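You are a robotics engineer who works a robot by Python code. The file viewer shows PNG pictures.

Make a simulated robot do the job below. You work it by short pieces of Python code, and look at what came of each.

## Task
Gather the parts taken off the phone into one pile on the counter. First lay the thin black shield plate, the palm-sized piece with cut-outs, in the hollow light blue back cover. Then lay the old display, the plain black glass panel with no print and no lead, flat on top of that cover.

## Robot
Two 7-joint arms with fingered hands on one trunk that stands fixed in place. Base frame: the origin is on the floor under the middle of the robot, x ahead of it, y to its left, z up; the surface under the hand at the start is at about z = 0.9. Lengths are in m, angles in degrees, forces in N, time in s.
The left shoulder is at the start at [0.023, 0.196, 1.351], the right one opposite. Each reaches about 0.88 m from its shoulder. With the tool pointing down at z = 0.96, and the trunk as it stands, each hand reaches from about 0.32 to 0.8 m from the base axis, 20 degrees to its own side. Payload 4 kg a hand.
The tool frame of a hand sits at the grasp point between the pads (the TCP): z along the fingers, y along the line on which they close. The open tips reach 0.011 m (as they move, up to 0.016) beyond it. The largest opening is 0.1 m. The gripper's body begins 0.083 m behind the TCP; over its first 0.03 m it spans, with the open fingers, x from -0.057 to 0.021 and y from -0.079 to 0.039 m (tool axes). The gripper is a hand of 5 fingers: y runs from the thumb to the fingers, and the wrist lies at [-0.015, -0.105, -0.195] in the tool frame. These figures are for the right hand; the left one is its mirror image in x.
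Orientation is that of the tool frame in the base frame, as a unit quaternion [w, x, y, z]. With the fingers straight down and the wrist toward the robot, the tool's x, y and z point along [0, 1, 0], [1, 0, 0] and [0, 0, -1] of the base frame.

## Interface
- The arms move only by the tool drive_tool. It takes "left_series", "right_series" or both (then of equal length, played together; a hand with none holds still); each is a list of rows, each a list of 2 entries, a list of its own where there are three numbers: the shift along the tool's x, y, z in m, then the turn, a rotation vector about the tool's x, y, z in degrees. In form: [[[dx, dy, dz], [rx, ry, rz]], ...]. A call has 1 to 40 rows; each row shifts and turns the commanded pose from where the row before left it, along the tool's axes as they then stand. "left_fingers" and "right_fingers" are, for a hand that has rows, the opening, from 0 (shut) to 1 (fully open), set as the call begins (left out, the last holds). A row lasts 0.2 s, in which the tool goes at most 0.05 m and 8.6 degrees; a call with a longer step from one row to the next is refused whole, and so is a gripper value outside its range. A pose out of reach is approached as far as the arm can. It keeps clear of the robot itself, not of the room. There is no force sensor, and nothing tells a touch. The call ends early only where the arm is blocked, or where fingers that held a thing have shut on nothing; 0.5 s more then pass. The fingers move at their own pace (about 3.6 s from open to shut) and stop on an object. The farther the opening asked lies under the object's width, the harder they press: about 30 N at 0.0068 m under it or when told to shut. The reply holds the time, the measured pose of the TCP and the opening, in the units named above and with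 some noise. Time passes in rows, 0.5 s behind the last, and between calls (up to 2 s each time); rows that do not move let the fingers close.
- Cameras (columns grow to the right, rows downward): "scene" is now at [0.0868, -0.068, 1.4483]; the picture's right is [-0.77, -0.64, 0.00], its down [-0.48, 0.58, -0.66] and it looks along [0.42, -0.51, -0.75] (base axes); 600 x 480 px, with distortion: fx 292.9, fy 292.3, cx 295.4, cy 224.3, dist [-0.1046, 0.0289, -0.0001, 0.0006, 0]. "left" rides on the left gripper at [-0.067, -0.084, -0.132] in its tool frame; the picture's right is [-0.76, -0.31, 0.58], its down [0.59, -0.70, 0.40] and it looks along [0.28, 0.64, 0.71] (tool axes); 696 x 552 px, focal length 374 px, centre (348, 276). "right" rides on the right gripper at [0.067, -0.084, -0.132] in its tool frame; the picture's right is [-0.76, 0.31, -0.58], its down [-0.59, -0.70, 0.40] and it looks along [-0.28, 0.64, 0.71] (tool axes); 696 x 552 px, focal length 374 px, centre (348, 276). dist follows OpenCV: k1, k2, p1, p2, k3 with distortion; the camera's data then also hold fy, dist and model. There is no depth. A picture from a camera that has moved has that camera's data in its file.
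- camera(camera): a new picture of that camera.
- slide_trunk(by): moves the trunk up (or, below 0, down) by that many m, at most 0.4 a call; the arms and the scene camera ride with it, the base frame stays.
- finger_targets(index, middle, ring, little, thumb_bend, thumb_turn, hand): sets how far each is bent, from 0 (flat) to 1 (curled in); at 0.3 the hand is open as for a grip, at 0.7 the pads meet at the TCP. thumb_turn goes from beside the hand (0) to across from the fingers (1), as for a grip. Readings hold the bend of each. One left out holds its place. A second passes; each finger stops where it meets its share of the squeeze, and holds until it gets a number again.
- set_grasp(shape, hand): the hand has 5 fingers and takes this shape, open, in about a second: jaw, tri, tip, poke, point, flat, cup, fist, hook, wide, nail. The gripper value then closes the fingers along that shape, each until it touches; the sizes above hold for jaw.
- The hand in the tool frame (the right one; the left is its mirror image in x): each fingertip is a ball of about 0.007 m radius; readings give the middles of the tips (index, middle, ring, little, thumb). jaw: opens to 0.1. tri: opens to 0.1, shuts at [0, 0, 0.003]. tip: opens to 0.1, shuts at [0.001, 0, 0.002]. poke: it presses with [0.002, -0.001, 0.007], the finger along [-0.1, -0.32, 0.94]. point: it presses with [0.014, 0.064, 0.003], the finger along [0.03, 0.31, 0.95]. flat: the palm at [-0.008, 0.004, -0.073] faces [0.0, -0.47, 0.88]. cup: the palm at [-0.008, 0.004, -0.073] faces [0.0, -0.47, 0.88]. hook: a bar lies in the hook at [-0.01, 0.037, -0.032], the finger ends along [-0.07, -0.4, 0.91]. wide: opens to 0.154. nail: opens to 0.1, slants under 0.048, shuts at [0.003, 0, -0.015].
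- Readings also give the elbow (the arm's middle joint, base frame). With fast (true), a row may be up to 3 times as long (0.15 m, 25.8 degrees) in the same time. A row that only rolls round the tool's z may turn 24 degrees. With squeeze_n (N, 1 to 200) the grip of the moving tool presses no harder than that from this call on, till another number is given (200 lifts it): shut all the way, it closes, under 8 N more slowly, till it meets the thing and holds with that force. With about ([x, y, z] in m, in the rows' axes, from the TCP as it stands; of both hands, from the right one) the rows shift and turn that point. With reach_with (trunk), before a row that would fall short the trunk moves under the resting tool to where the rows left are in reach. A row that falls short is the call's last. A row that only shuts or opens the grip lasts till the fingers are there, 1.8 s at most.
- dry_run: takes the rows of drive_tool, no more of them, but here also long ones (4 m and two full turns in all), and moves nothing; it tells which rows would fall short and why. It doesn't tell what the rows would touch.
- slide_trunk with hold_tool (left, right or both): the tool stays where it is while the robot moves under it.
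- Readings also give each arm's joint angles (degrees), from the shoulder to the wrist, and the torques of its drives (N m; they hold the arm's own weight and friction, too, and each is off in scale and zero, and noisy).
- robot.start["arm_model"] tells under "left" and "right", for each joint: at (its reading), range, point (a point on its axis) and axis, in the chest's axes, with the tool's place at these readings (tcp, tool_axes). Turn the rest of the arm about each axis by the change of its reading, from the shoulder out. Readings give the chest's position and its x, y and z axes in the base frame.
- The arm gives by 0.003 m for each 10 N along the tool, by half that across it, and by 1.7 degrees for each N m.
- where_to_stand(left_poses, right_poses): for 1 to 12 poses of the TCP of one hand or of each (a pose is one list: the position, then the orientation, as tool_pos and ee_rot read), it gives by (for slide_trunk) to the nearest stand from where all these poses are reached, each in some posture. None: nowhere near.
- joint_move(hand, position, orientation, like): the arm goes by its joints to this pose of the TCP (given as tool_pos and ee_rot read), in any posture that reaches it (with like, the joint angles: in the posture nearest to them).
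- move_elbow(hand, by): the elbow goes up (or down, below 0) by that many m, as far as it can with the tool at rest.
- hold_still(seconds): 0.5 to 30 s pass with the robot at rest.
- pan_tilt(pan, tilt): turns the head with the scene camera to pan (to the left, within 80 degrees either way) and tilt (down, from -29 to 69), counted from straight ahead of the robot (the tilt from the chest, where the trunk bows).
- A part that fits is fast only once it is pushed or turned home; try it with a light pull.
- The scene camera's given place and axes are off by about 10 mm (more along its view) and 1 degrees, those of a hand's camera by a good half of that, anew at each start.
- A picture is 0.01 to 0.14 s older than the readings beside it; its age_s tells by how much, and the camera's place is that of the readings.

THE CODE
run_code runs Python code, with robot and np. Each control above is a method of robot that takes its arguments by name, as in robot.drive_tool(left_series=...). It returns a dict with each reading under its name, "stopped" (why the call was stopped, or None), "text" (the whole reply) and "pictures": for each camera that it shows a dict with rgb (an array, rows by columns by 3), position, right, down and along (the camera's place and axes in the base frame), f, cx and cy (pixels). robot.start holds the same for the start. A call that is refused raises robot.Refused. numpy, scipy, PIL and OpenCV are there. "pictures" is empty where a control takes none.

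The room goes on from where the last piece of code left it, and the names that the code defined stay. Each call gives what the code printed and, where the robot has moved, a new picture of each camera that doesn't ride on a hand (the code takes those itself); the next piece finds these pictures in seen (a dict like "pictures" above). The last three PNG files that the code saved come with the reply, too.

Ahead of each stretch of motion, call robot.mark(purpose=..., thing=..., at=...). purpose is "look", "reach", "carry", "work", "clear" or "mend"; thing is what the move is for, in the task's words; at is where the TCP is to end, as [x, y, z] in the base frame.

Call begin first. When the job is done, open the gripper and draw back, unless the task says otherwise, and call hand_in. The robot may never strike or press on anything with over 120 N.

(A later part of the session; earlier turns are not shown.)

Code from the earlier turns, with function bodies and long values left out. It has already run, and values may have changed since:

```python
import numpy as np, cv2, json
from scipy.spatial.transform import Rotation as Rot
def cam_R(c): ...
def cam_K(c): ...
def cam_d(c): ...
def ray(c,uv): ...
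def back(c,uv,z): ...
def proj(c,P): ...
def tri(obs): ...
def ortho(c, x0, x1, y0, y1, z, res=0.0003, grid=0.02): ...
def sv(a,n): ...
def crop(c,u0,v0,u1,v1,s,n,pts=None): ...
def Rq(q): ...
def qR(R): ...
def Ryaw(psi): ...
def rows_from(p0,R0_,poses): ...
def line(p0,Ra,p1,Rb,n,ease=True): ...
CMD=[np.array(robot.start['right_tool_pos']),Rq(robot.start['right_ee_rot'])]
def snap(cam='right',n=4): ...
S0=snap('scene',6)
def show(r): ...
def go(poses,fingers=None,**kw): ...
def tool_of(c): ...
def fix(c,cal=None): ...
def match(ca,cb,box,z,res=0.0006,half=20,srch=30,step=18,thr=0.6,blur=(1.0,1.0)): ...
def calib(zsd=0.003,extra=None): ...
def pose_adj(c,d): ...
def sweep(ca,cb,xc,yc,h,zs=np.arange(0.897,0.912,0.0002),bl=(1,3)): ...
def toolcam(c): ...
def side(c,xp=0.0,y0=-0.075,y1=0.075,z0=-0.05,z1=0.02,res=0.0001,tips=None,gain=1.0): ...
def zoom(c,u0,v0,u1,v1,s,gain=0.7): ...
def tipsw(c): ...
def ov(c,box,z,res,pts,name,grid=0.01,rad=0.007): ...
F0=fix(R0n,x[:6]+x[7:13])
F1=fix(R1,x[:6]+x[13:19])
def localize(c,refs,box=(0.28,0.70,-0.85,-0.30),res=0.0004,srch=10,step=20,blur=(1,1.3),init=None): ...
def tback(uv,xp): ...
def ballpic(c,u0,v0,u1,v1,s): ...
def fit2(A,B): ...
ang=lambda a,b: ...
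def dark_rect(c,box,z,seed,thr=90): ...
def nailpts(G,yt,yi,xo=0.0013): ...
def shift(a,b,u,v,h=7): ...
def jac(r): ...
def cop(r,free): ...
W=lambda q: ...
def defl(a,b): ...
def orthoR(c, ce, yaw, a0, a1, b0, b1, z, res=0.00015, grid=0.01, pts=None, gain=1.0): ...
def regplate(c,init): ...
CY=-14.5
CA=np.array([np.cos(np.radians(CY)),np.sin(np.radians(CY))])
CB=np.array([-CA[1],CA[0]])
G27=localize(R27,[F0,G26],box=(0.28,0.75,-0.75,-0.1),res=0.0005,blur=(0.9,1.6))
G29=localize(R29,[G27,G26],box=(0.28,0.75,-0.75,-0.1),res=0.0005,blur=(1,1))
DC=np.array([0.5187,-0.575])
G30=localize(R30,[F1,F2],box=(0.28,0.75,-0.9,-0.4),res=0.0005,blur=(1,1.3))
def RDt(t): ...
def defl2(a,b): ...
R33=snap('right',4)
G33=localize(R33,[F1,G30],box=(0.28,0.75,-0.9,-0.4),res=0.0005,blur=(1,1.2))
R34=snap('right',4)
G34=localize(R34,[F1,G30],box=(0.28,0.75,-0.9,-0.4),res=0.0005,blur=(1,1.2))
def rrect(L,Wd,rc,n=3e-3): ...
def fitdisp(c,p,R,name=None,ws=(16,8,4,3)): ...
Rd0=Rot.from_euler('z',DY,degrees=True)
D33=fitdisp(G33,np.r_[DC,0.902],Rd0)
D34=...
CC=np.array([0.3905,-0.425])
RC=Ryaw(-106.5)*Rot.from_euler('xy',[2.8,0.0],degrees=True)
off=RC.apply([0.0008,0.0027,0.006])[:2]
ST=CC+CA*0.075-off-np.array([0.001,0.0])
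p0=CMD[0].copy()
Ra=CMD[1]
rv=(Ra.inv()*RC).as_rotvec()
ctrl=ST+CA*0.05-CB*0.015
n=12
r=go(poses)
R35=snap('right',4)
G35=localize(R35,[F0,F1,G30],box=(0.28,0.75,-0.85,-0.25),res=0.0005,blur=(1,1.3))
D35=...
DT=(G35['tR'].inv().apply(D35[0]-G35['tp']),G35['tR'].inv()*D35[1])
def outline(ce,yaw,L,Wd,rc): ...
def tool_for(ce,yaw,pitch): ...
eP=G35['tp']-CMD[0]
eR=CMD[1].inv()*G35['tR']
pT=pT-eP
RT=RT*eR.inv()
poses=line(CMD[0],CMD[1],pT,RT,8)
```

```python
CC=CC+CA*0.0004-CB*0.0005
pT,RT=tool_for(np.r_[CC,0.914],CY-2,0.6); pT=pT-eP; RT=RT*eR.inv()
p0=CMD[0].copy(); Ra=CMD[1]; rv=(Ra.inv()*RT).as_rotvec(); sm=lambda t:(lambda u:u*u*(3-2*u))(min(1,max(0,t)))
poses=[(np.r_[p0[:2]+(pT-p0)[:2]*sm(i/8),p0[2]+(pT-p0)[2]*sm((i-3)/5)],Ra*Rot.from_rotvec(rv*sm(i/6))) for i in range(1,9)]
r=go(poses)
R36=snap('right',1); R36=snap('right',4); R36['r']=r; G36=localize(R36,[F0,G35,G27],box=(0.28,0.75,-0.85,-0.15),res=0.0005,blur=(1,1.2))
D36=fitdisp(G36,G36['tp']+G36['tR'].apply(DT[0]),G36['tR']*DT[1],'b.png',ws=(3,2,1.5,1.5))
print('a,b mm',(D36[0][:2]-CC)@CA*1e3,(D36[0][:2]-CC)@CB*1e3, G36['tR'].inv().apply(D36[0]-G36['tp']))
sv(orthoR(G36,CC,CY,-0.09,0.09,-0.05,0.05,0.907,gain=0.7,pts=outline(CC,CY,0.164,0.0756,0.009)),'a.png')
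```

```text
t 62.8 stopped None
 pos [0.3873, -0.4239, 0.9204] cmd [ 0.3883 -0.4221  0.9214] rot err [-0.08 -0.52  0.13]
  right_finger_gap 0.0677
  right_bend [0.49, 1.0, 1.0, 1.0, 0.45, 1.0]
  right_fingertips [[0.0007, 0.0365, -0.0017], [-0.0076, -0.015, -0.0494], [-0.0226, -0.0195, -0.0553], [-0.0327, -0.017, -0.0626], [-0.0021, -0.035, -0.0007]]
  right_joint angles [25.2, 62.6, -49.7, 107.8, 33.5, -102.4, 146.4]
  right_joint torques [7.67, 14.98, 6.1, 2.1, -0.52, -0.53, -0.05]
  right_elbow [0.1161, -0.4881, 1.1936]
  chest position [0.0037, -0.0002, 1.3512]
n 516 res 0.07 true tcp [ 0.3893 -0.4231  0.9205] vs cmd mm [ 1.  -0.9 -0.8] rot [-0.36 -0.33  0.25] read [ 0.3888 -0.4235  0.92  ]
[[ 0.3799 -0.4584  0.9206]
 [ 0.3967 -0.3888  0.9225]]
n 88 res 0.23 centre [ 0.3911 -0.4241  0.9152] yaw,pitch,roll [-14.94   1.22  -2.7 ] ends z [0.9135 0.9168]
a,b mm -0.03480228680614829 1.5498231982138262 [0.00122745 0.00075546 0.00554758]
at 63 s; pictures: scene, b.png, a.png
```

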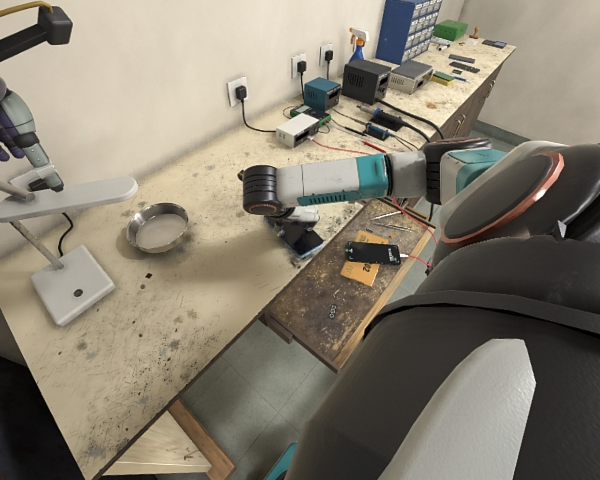

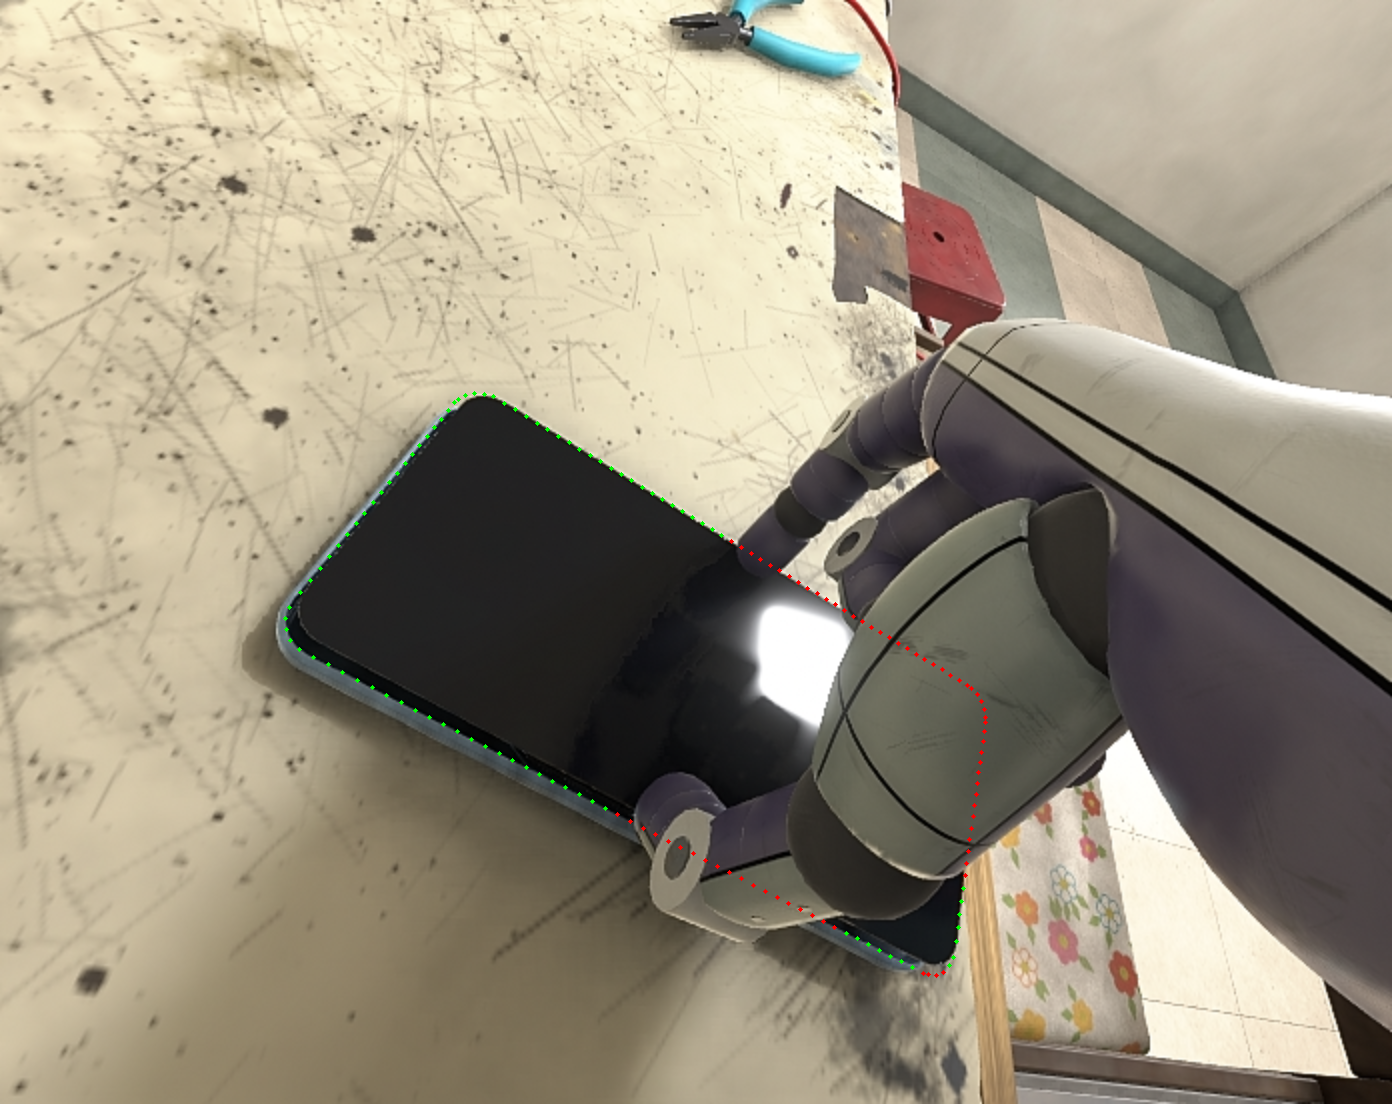

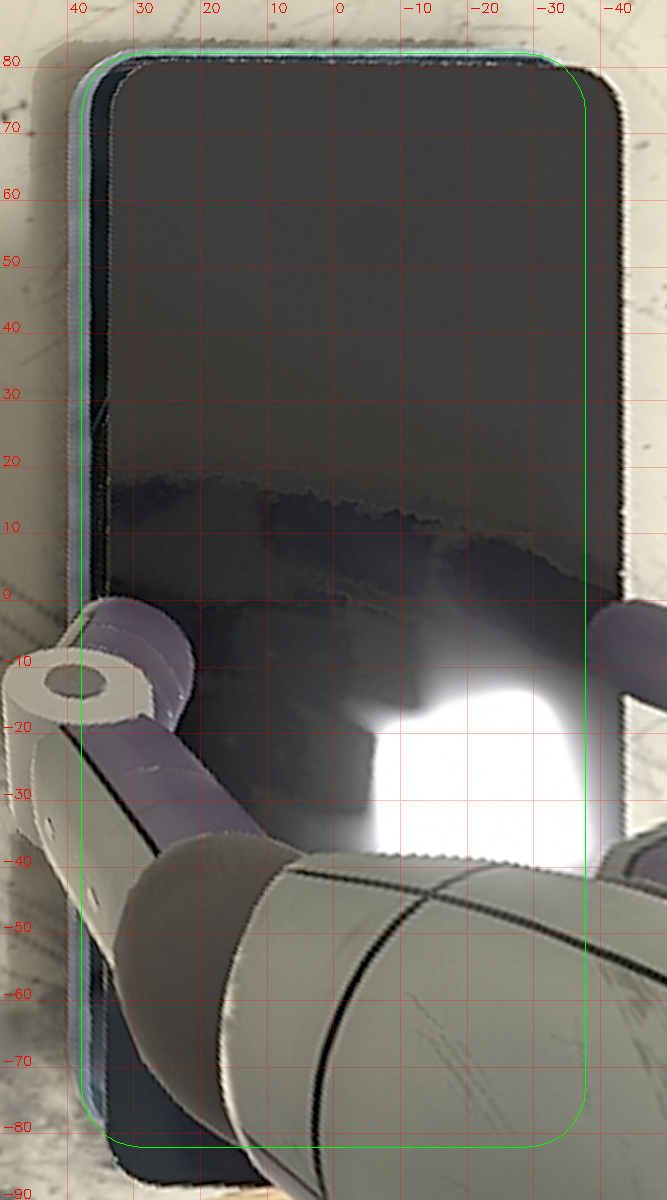

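```python
ce=CMD[0]+CMD[1].apply(DT[0])
RT2=Rot.from_euler('z',-0.6,degrees=True)*CMD[1]*Rot.from_euler('y',1.5,degrees=True)
pT2=ce+np.r_[CB*0.001,-0.0044]-RT2.apply(DT[0])
r=go(line(CMD[0],CMD[1],pT2,RT2,3))
R37=snap('right',1); R37=snap('right',4); R37['r']=r; G37=localize(R37,[G35,G36],box=(0.28,0.75,-0.85,-0.15),res=0.0005,blur=(1,1))
c3=G37['tp']+G37['tR'].apply(DT[0]); print('a,b,z',(c3[:2]-CC)@CA*1e3,(c3[:2]-CC)@CB*1e3,c3[2]); cop(r,[R36['r']])
sv(orthoR(G37,CC,CY,-0.09,0.09,-0.05,0.05,0.909,gain=0.7,pts=outline(CC,CY,0.164,0.0756,0.009)),'a.png'); sv(zoom(R37,120,170,520,510,3,0.7),'b.png')
```

```text
t 63.8 stopped None
 pos [0.3878, -0.4199, 0.9162] cmd [ 0.3885 -0.4211  0.9169] rot err [-0.04 -0.53 -0.14]
  right_finger_gap 0.0682
  right_bend [0.49, 1.0, 1.0, 1.0, 0.45, 1.0]
  right_fingertips [[0.0006, 0.0372, -0.0009], [-0.0076, -0.015, -0.0494], [-0.0226, -0.0195, -0.0553], [-0.0327, -0.017, -0.0626], [-0.0001, -0.0355, -0.0001]]
  right_joint angles [24.6, 62.2, -49.9, 108.0, 32.1, -102.0, 148.0]
  right_joint torques [7.33, 14.54, 5.4, 2.52, -0.48, -0.44, 0.02]
  right_elbow [0.1162, -0.4882, 1.1925]
  chest position [0.0036, -0.0001, 1.3513]
n 735 res 0.03 true tcp [ 0.3898 -0.4211  0.9167] vs cmd mm [ 1.3  0.  -0.2] rot [-0.39 -0.42  0.05] read [ 0.387  -0.4197  0.9172]
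[[ 0.3799 -0.457   0.916 ]
 [ 0.3995 -0.387   0.9184]]
a,b,z 0.17633777578595647 0.7439254452908953 0.9097761937666267
F [-0.1  2.1 -1.7] Mx 0.5 sd [0.23 0.62 0.52 0.16] cop y mm -292
at 64 s; pictures: scene, a.png, b.png
```

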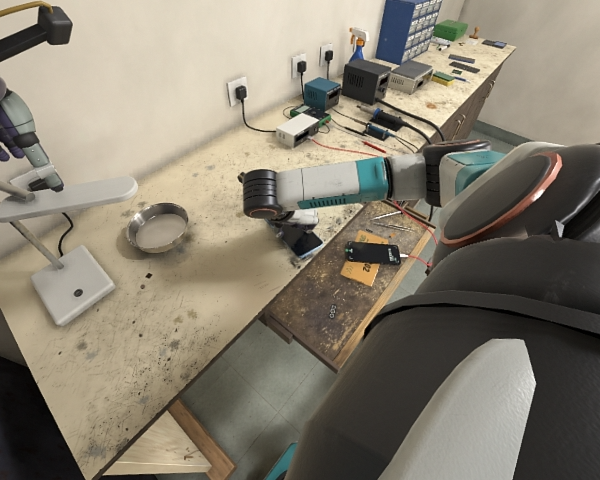

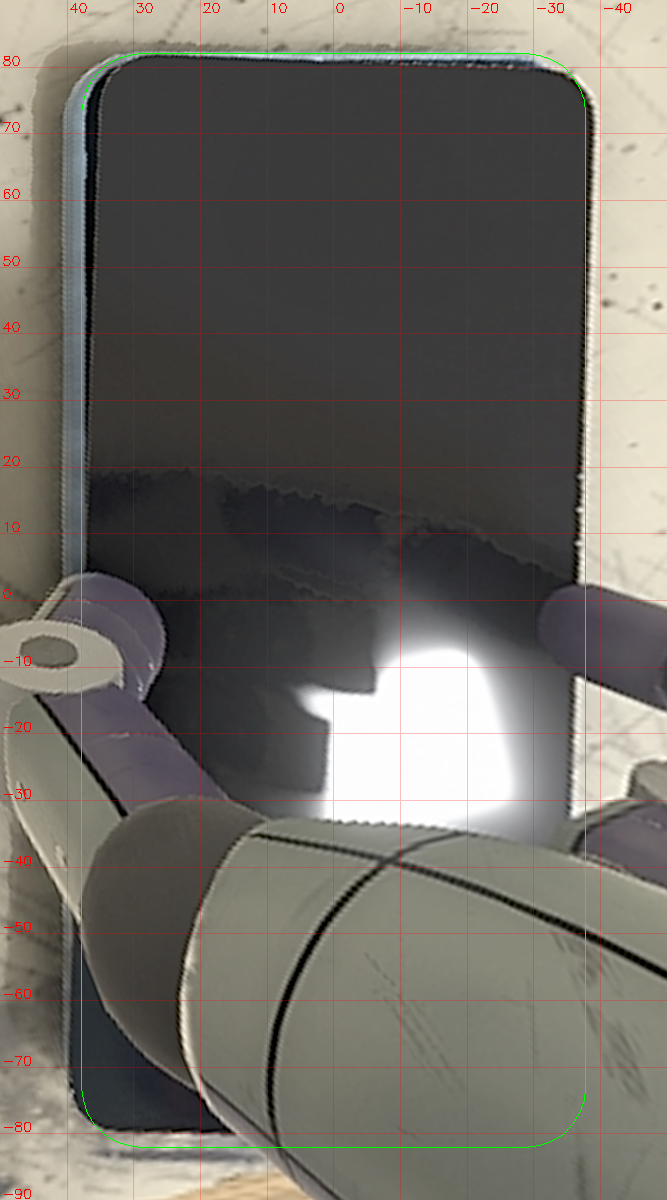

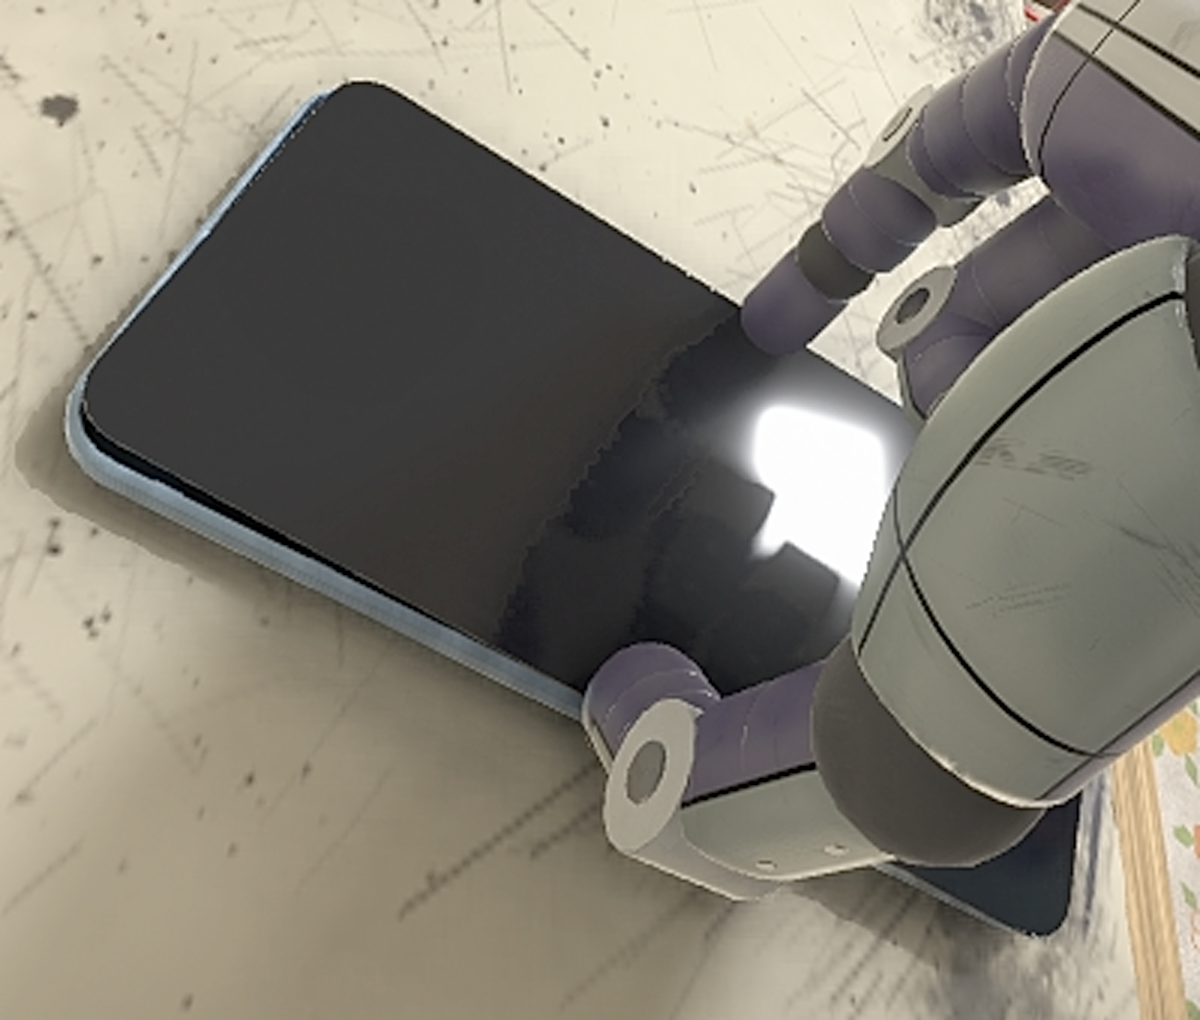

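```python
p0=CMD[0].copy()
robot.mark(purpose='clear',thing='old display',at=[p0[0],p0[1],0.922])
r=go([(p0+[0,0,dz],CMD[1]) for dz in (0.0011,0.0026,0.005)],fingers=0.75)
R38=snap('right',1); R38=snap('right',4); R38['r']=r; G38=localize(R38,[G35,G36],box=(0.28,0.75,-0.85,-0.15),res=0.0005,blur=(1,1))
sv(orthoR(G38,CC,CY,-0.09,0.09,-0.05,0.05,0.909,gain=0.7,pts=outline(CC,CY,0.164,0.0756,0.009)),'a.png'); sv(zoom(R38,120,170,520,510,3,0.7),'b.png')
```

```text
t 64.8 stopped None
 pos [0.3885, -0.4216, 0.922] cmd [ 0.3885 -0.4211  0.9219] rot err [-0.05 -0.53 -0.03]
  right_finger_gap 0.0717
  right_bend [0.41, 0.96, 0.98, 1.0, 0.41, 1.0]
  right_fingertips [[0.001, 0.0434, 0.0032], [-0.0085, -0.0142, -0.0407], [-0.024, -0.0181, -0.0479], [-0.032, -0.0174, -0.0571], [0.0003, -0.0429, 0.0031]]
  right_joint angles [24.7, 62.6, -49.6, 108.6, 32.5, -102.3, 147.9]
  right_joint torques [7.46, 15.36, 5.86, 2.11, -0.59, -0.43, -0.01]
  right_elbow [0.1141, -0.4894, 1.1958]
  chest position [0.0038, -0.0001, 1.3512]
n 756 res 0.04 true tcp [ 0.3897 -0.4216  0.9213] vs cmd mm [ 1.2 -0.5 -0.6] rot [-0.33 -0.46  0.03] read [ 0.3894 -0.4212  0.9224]
[[ 0.3792 -0.4635  0.9163]
 [ 0.4023 -0.3805  0.9202]]
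at 65 s; pictures: scene, a.png, b.png
```

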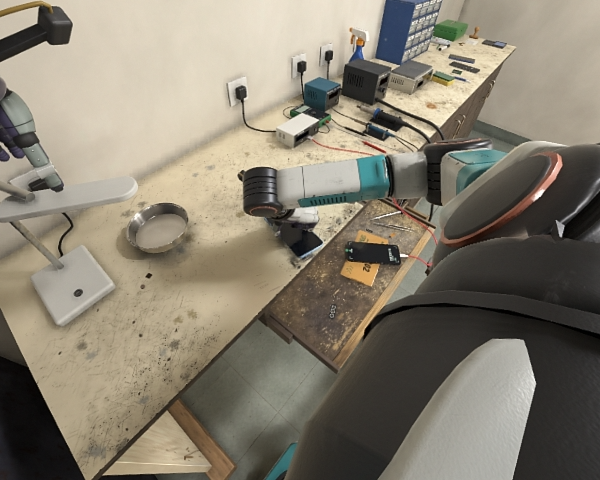

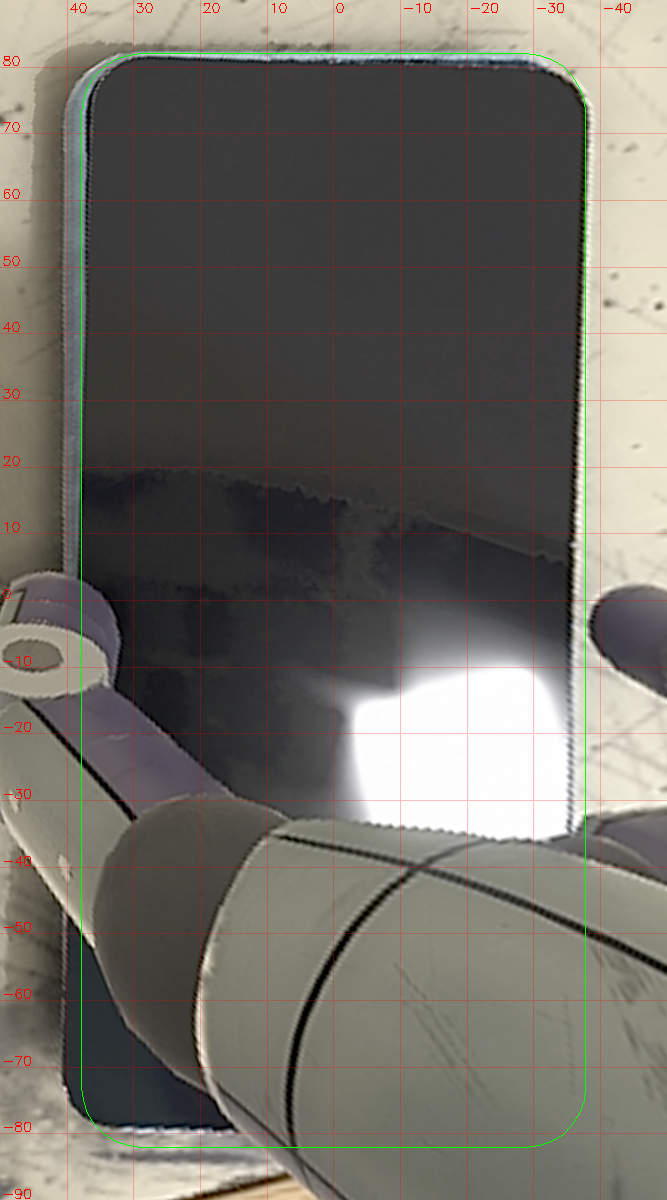

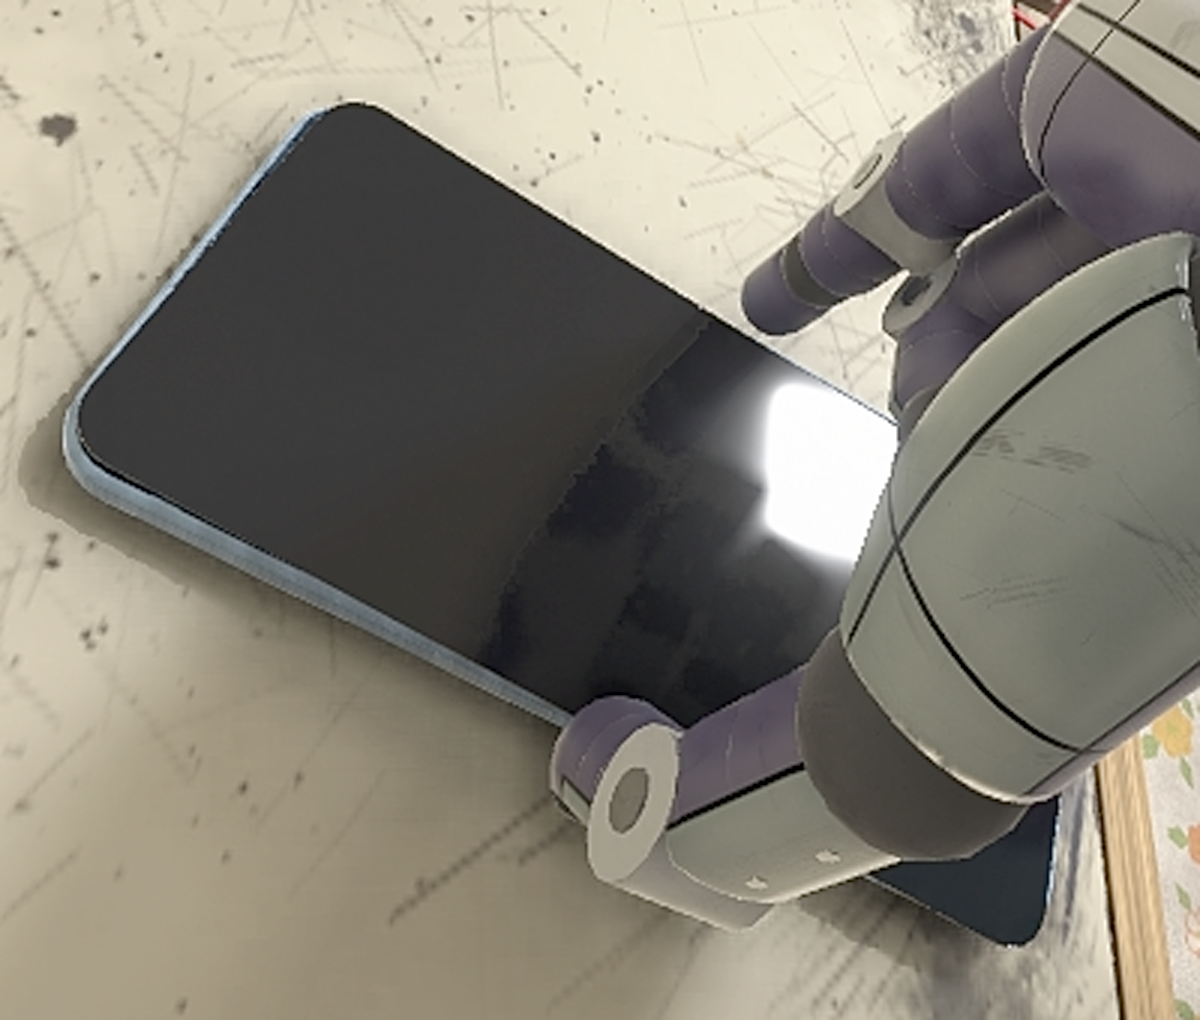

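```python
p0=CMD[0].copy(); Ra=CMD[1]; pe=np.array([0.33,-0.50,1.07]); Re=Ryaw(-50); rv=(Ra.inv()*Re).as_rotvec()
robot.mark(purpose='clear',thing='old display',at=pe.tolist())
ez=lambda t:(lambda u:0.5*u+0.5*u*u*(3-2*u))(min(1,max(0,t)))
poses=[(np.r_[p0[:2]+(pe-p0)[:2]*sm((i-2)/9),p0[2]+(pe-p0)[2]*ez(i/11)],Ra*Rot.from_rotvec(rv*ez((i-2)/9))) for i in range(1,12)]
d=robot.dry_run(right_series=rows_from(*CMD,poses))['text']; print(d)
if d.startswith('every row'):
    r=go(poses,fingers=1.0)
    R39=snap('right',1); R39=snap('right',4); R39['r']=r; G39=localize(R39,[F0,G35,G36],box=(0.28,0.75,-0.85,-0.15),res=0.0005,blur=(1.2,1.2))
    D39=fitdisp(G39,np.r_[CC+CB*0.001+CA*0.0005,0.909],Rot.from_euler('z',CY-1.7,degrees=True),None,ws=(2,1.5,1.5))
    sv(R39['rgb'],'a.png'); sv(orthoR(G39,CC,CY,-0.095,0.095,-0.055,0.055,0.908,res=0.0002,gain=0.7,grid=0),'b.png')
    S4=snap('scene',4); sv(np.concatenate([zoom(c,220,90,450,340,3,1) for c in (S0,S4)],1),'c.png')
```

```text
every row is in reach
right fingertips at the last pose, as now bent (base frame): [[0.359, -0.532, 1.067], [0.315, -0.494, 1.11], [0.301, -0.501, 1.118], [0.295, -0.508, 1.126], [0.303, -0.467, 1.067]]
t 67.4 stopped None
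 pos [0.331, -0.4991, 1.071] cmd [ 0.33 -0.5   1.07] rot err [ 0.34 -0.61  0.01]
  right_finger_gap 0.0995
  right_bend [0.3, 0.91, 0.94, 0.96, 0.28, 0.98]
  right_fingertips [[-0.0011, 0.0545, 0.0001], [-0.0082, -0.0109, -0.0326], [-0.0244, -0.0153, -0.0412], [-0.0343, -0.0159, -0.0483], [-0.0001, -0.0575, 0.0028]]
  right_joint angles [24.0, 108.9, -52.7, 129.5, 42.4, -58.3, 102.4]
  right_joint torques [3.88, 19.86, 5.79, -0.44, -0.59, -0.09, 0.01]
  right_elbow [0.0022, -0.5297, 1.4405]
  chest position [0.0036, -0.0005, 1.3501]
n 1146 res 0.05 true tcp [ 0.3309 -0.498   1.071 ] vs cmd mm [0.9 2.  1. ] rot [ 0.14 -0.51  0.06] read [ 0.3322 -0.4978  1.0713]
[[ 0.3651 -0.5405  1.0708]
 [ 0.2939 -0.454   1.0683]]
n 153 res 0.37 centre [ 0.391  -0.4245  0.9141] yaw,pitch,roll [-15.92   2.83   0.42] ends z [0.9101 0.918 ]
at 67 s; pictures: scene, a.png, b.png, c.png
```

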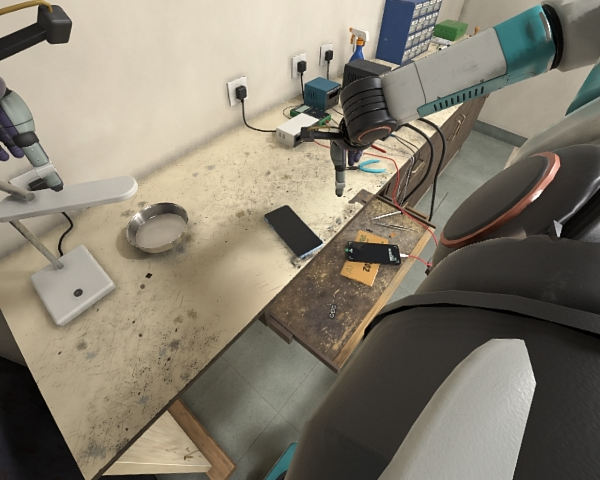

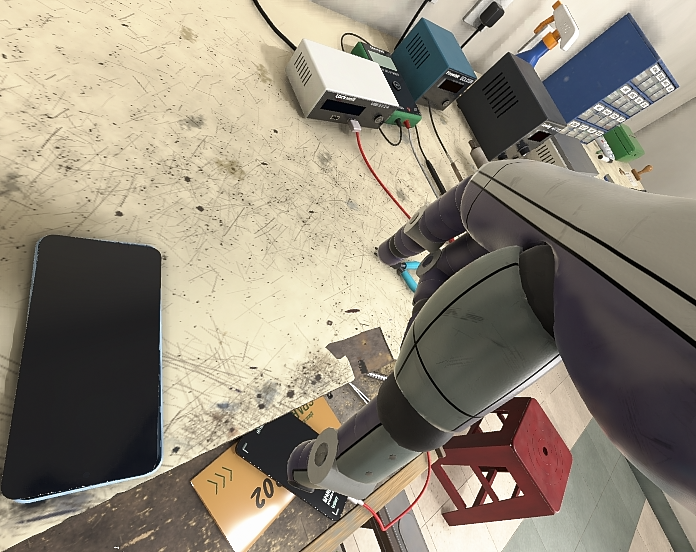

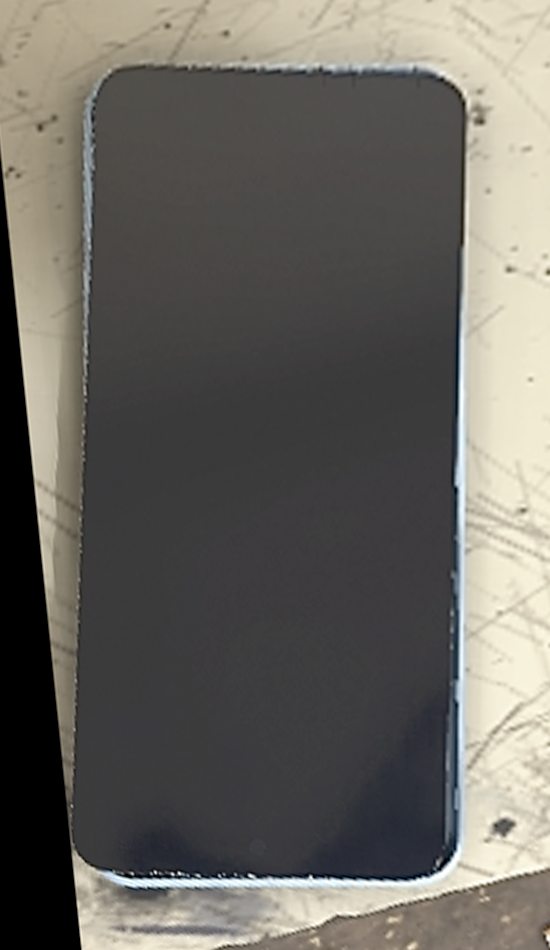

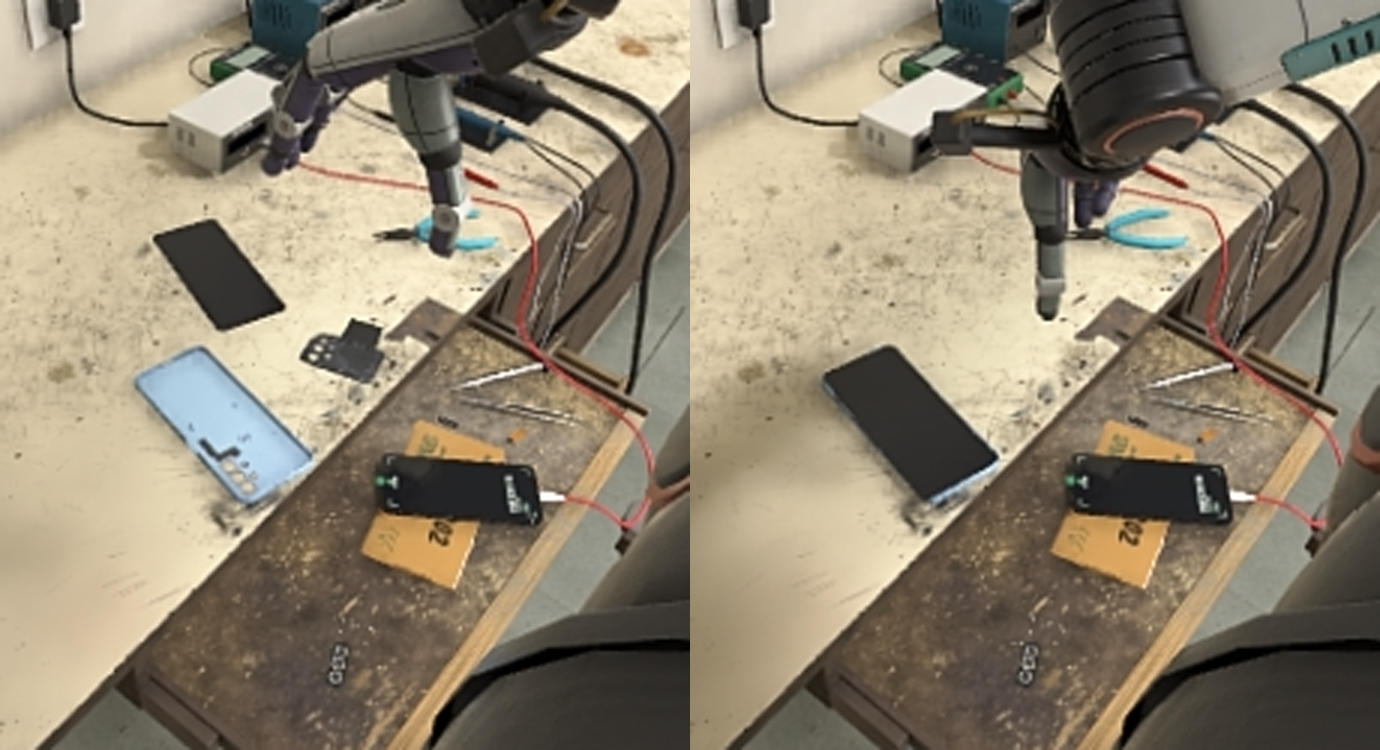

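```python
ce=CC+CB*0.0012+CA*0.0008
sv(np.concatenate([orthoR(c,CC,CY,-0.09,0.09,-0.05,0.05,0.9088,gain=0.7,grid=0,pts=outline(ce,CY-1.7,0.1606,0.0742,0.0075)) for c in (G38,G39)],1),'a.png')
```

```text
at 67 s; pictures: a.png
```

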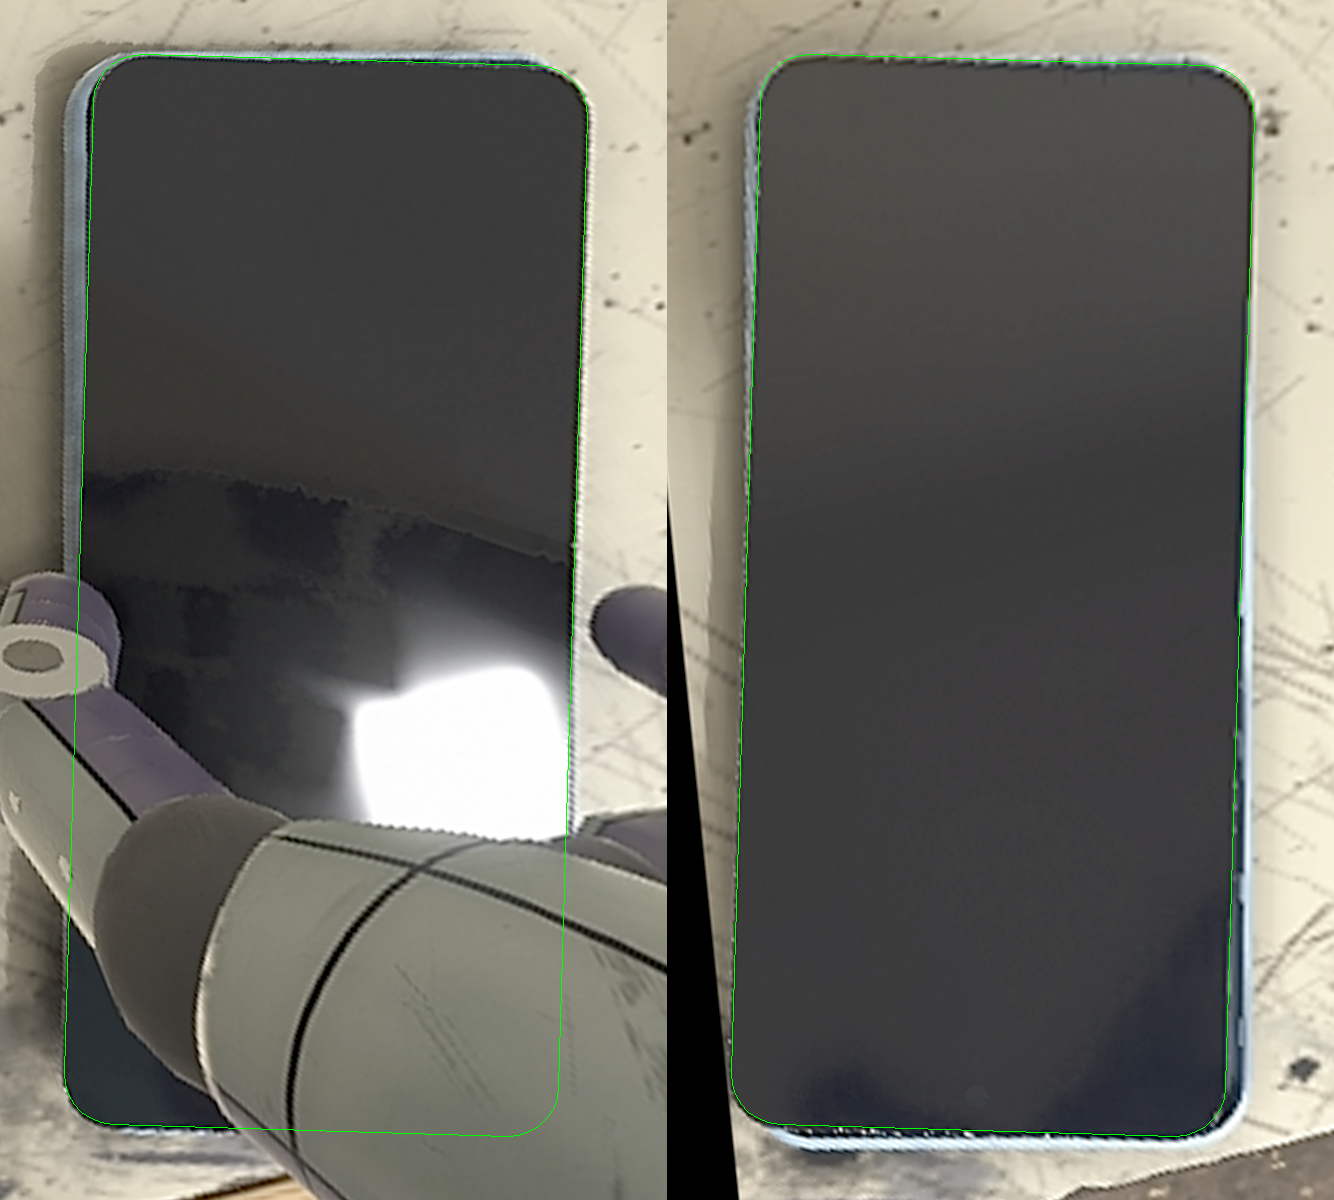

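Request:
hand_in()

```text
Handed in.
```

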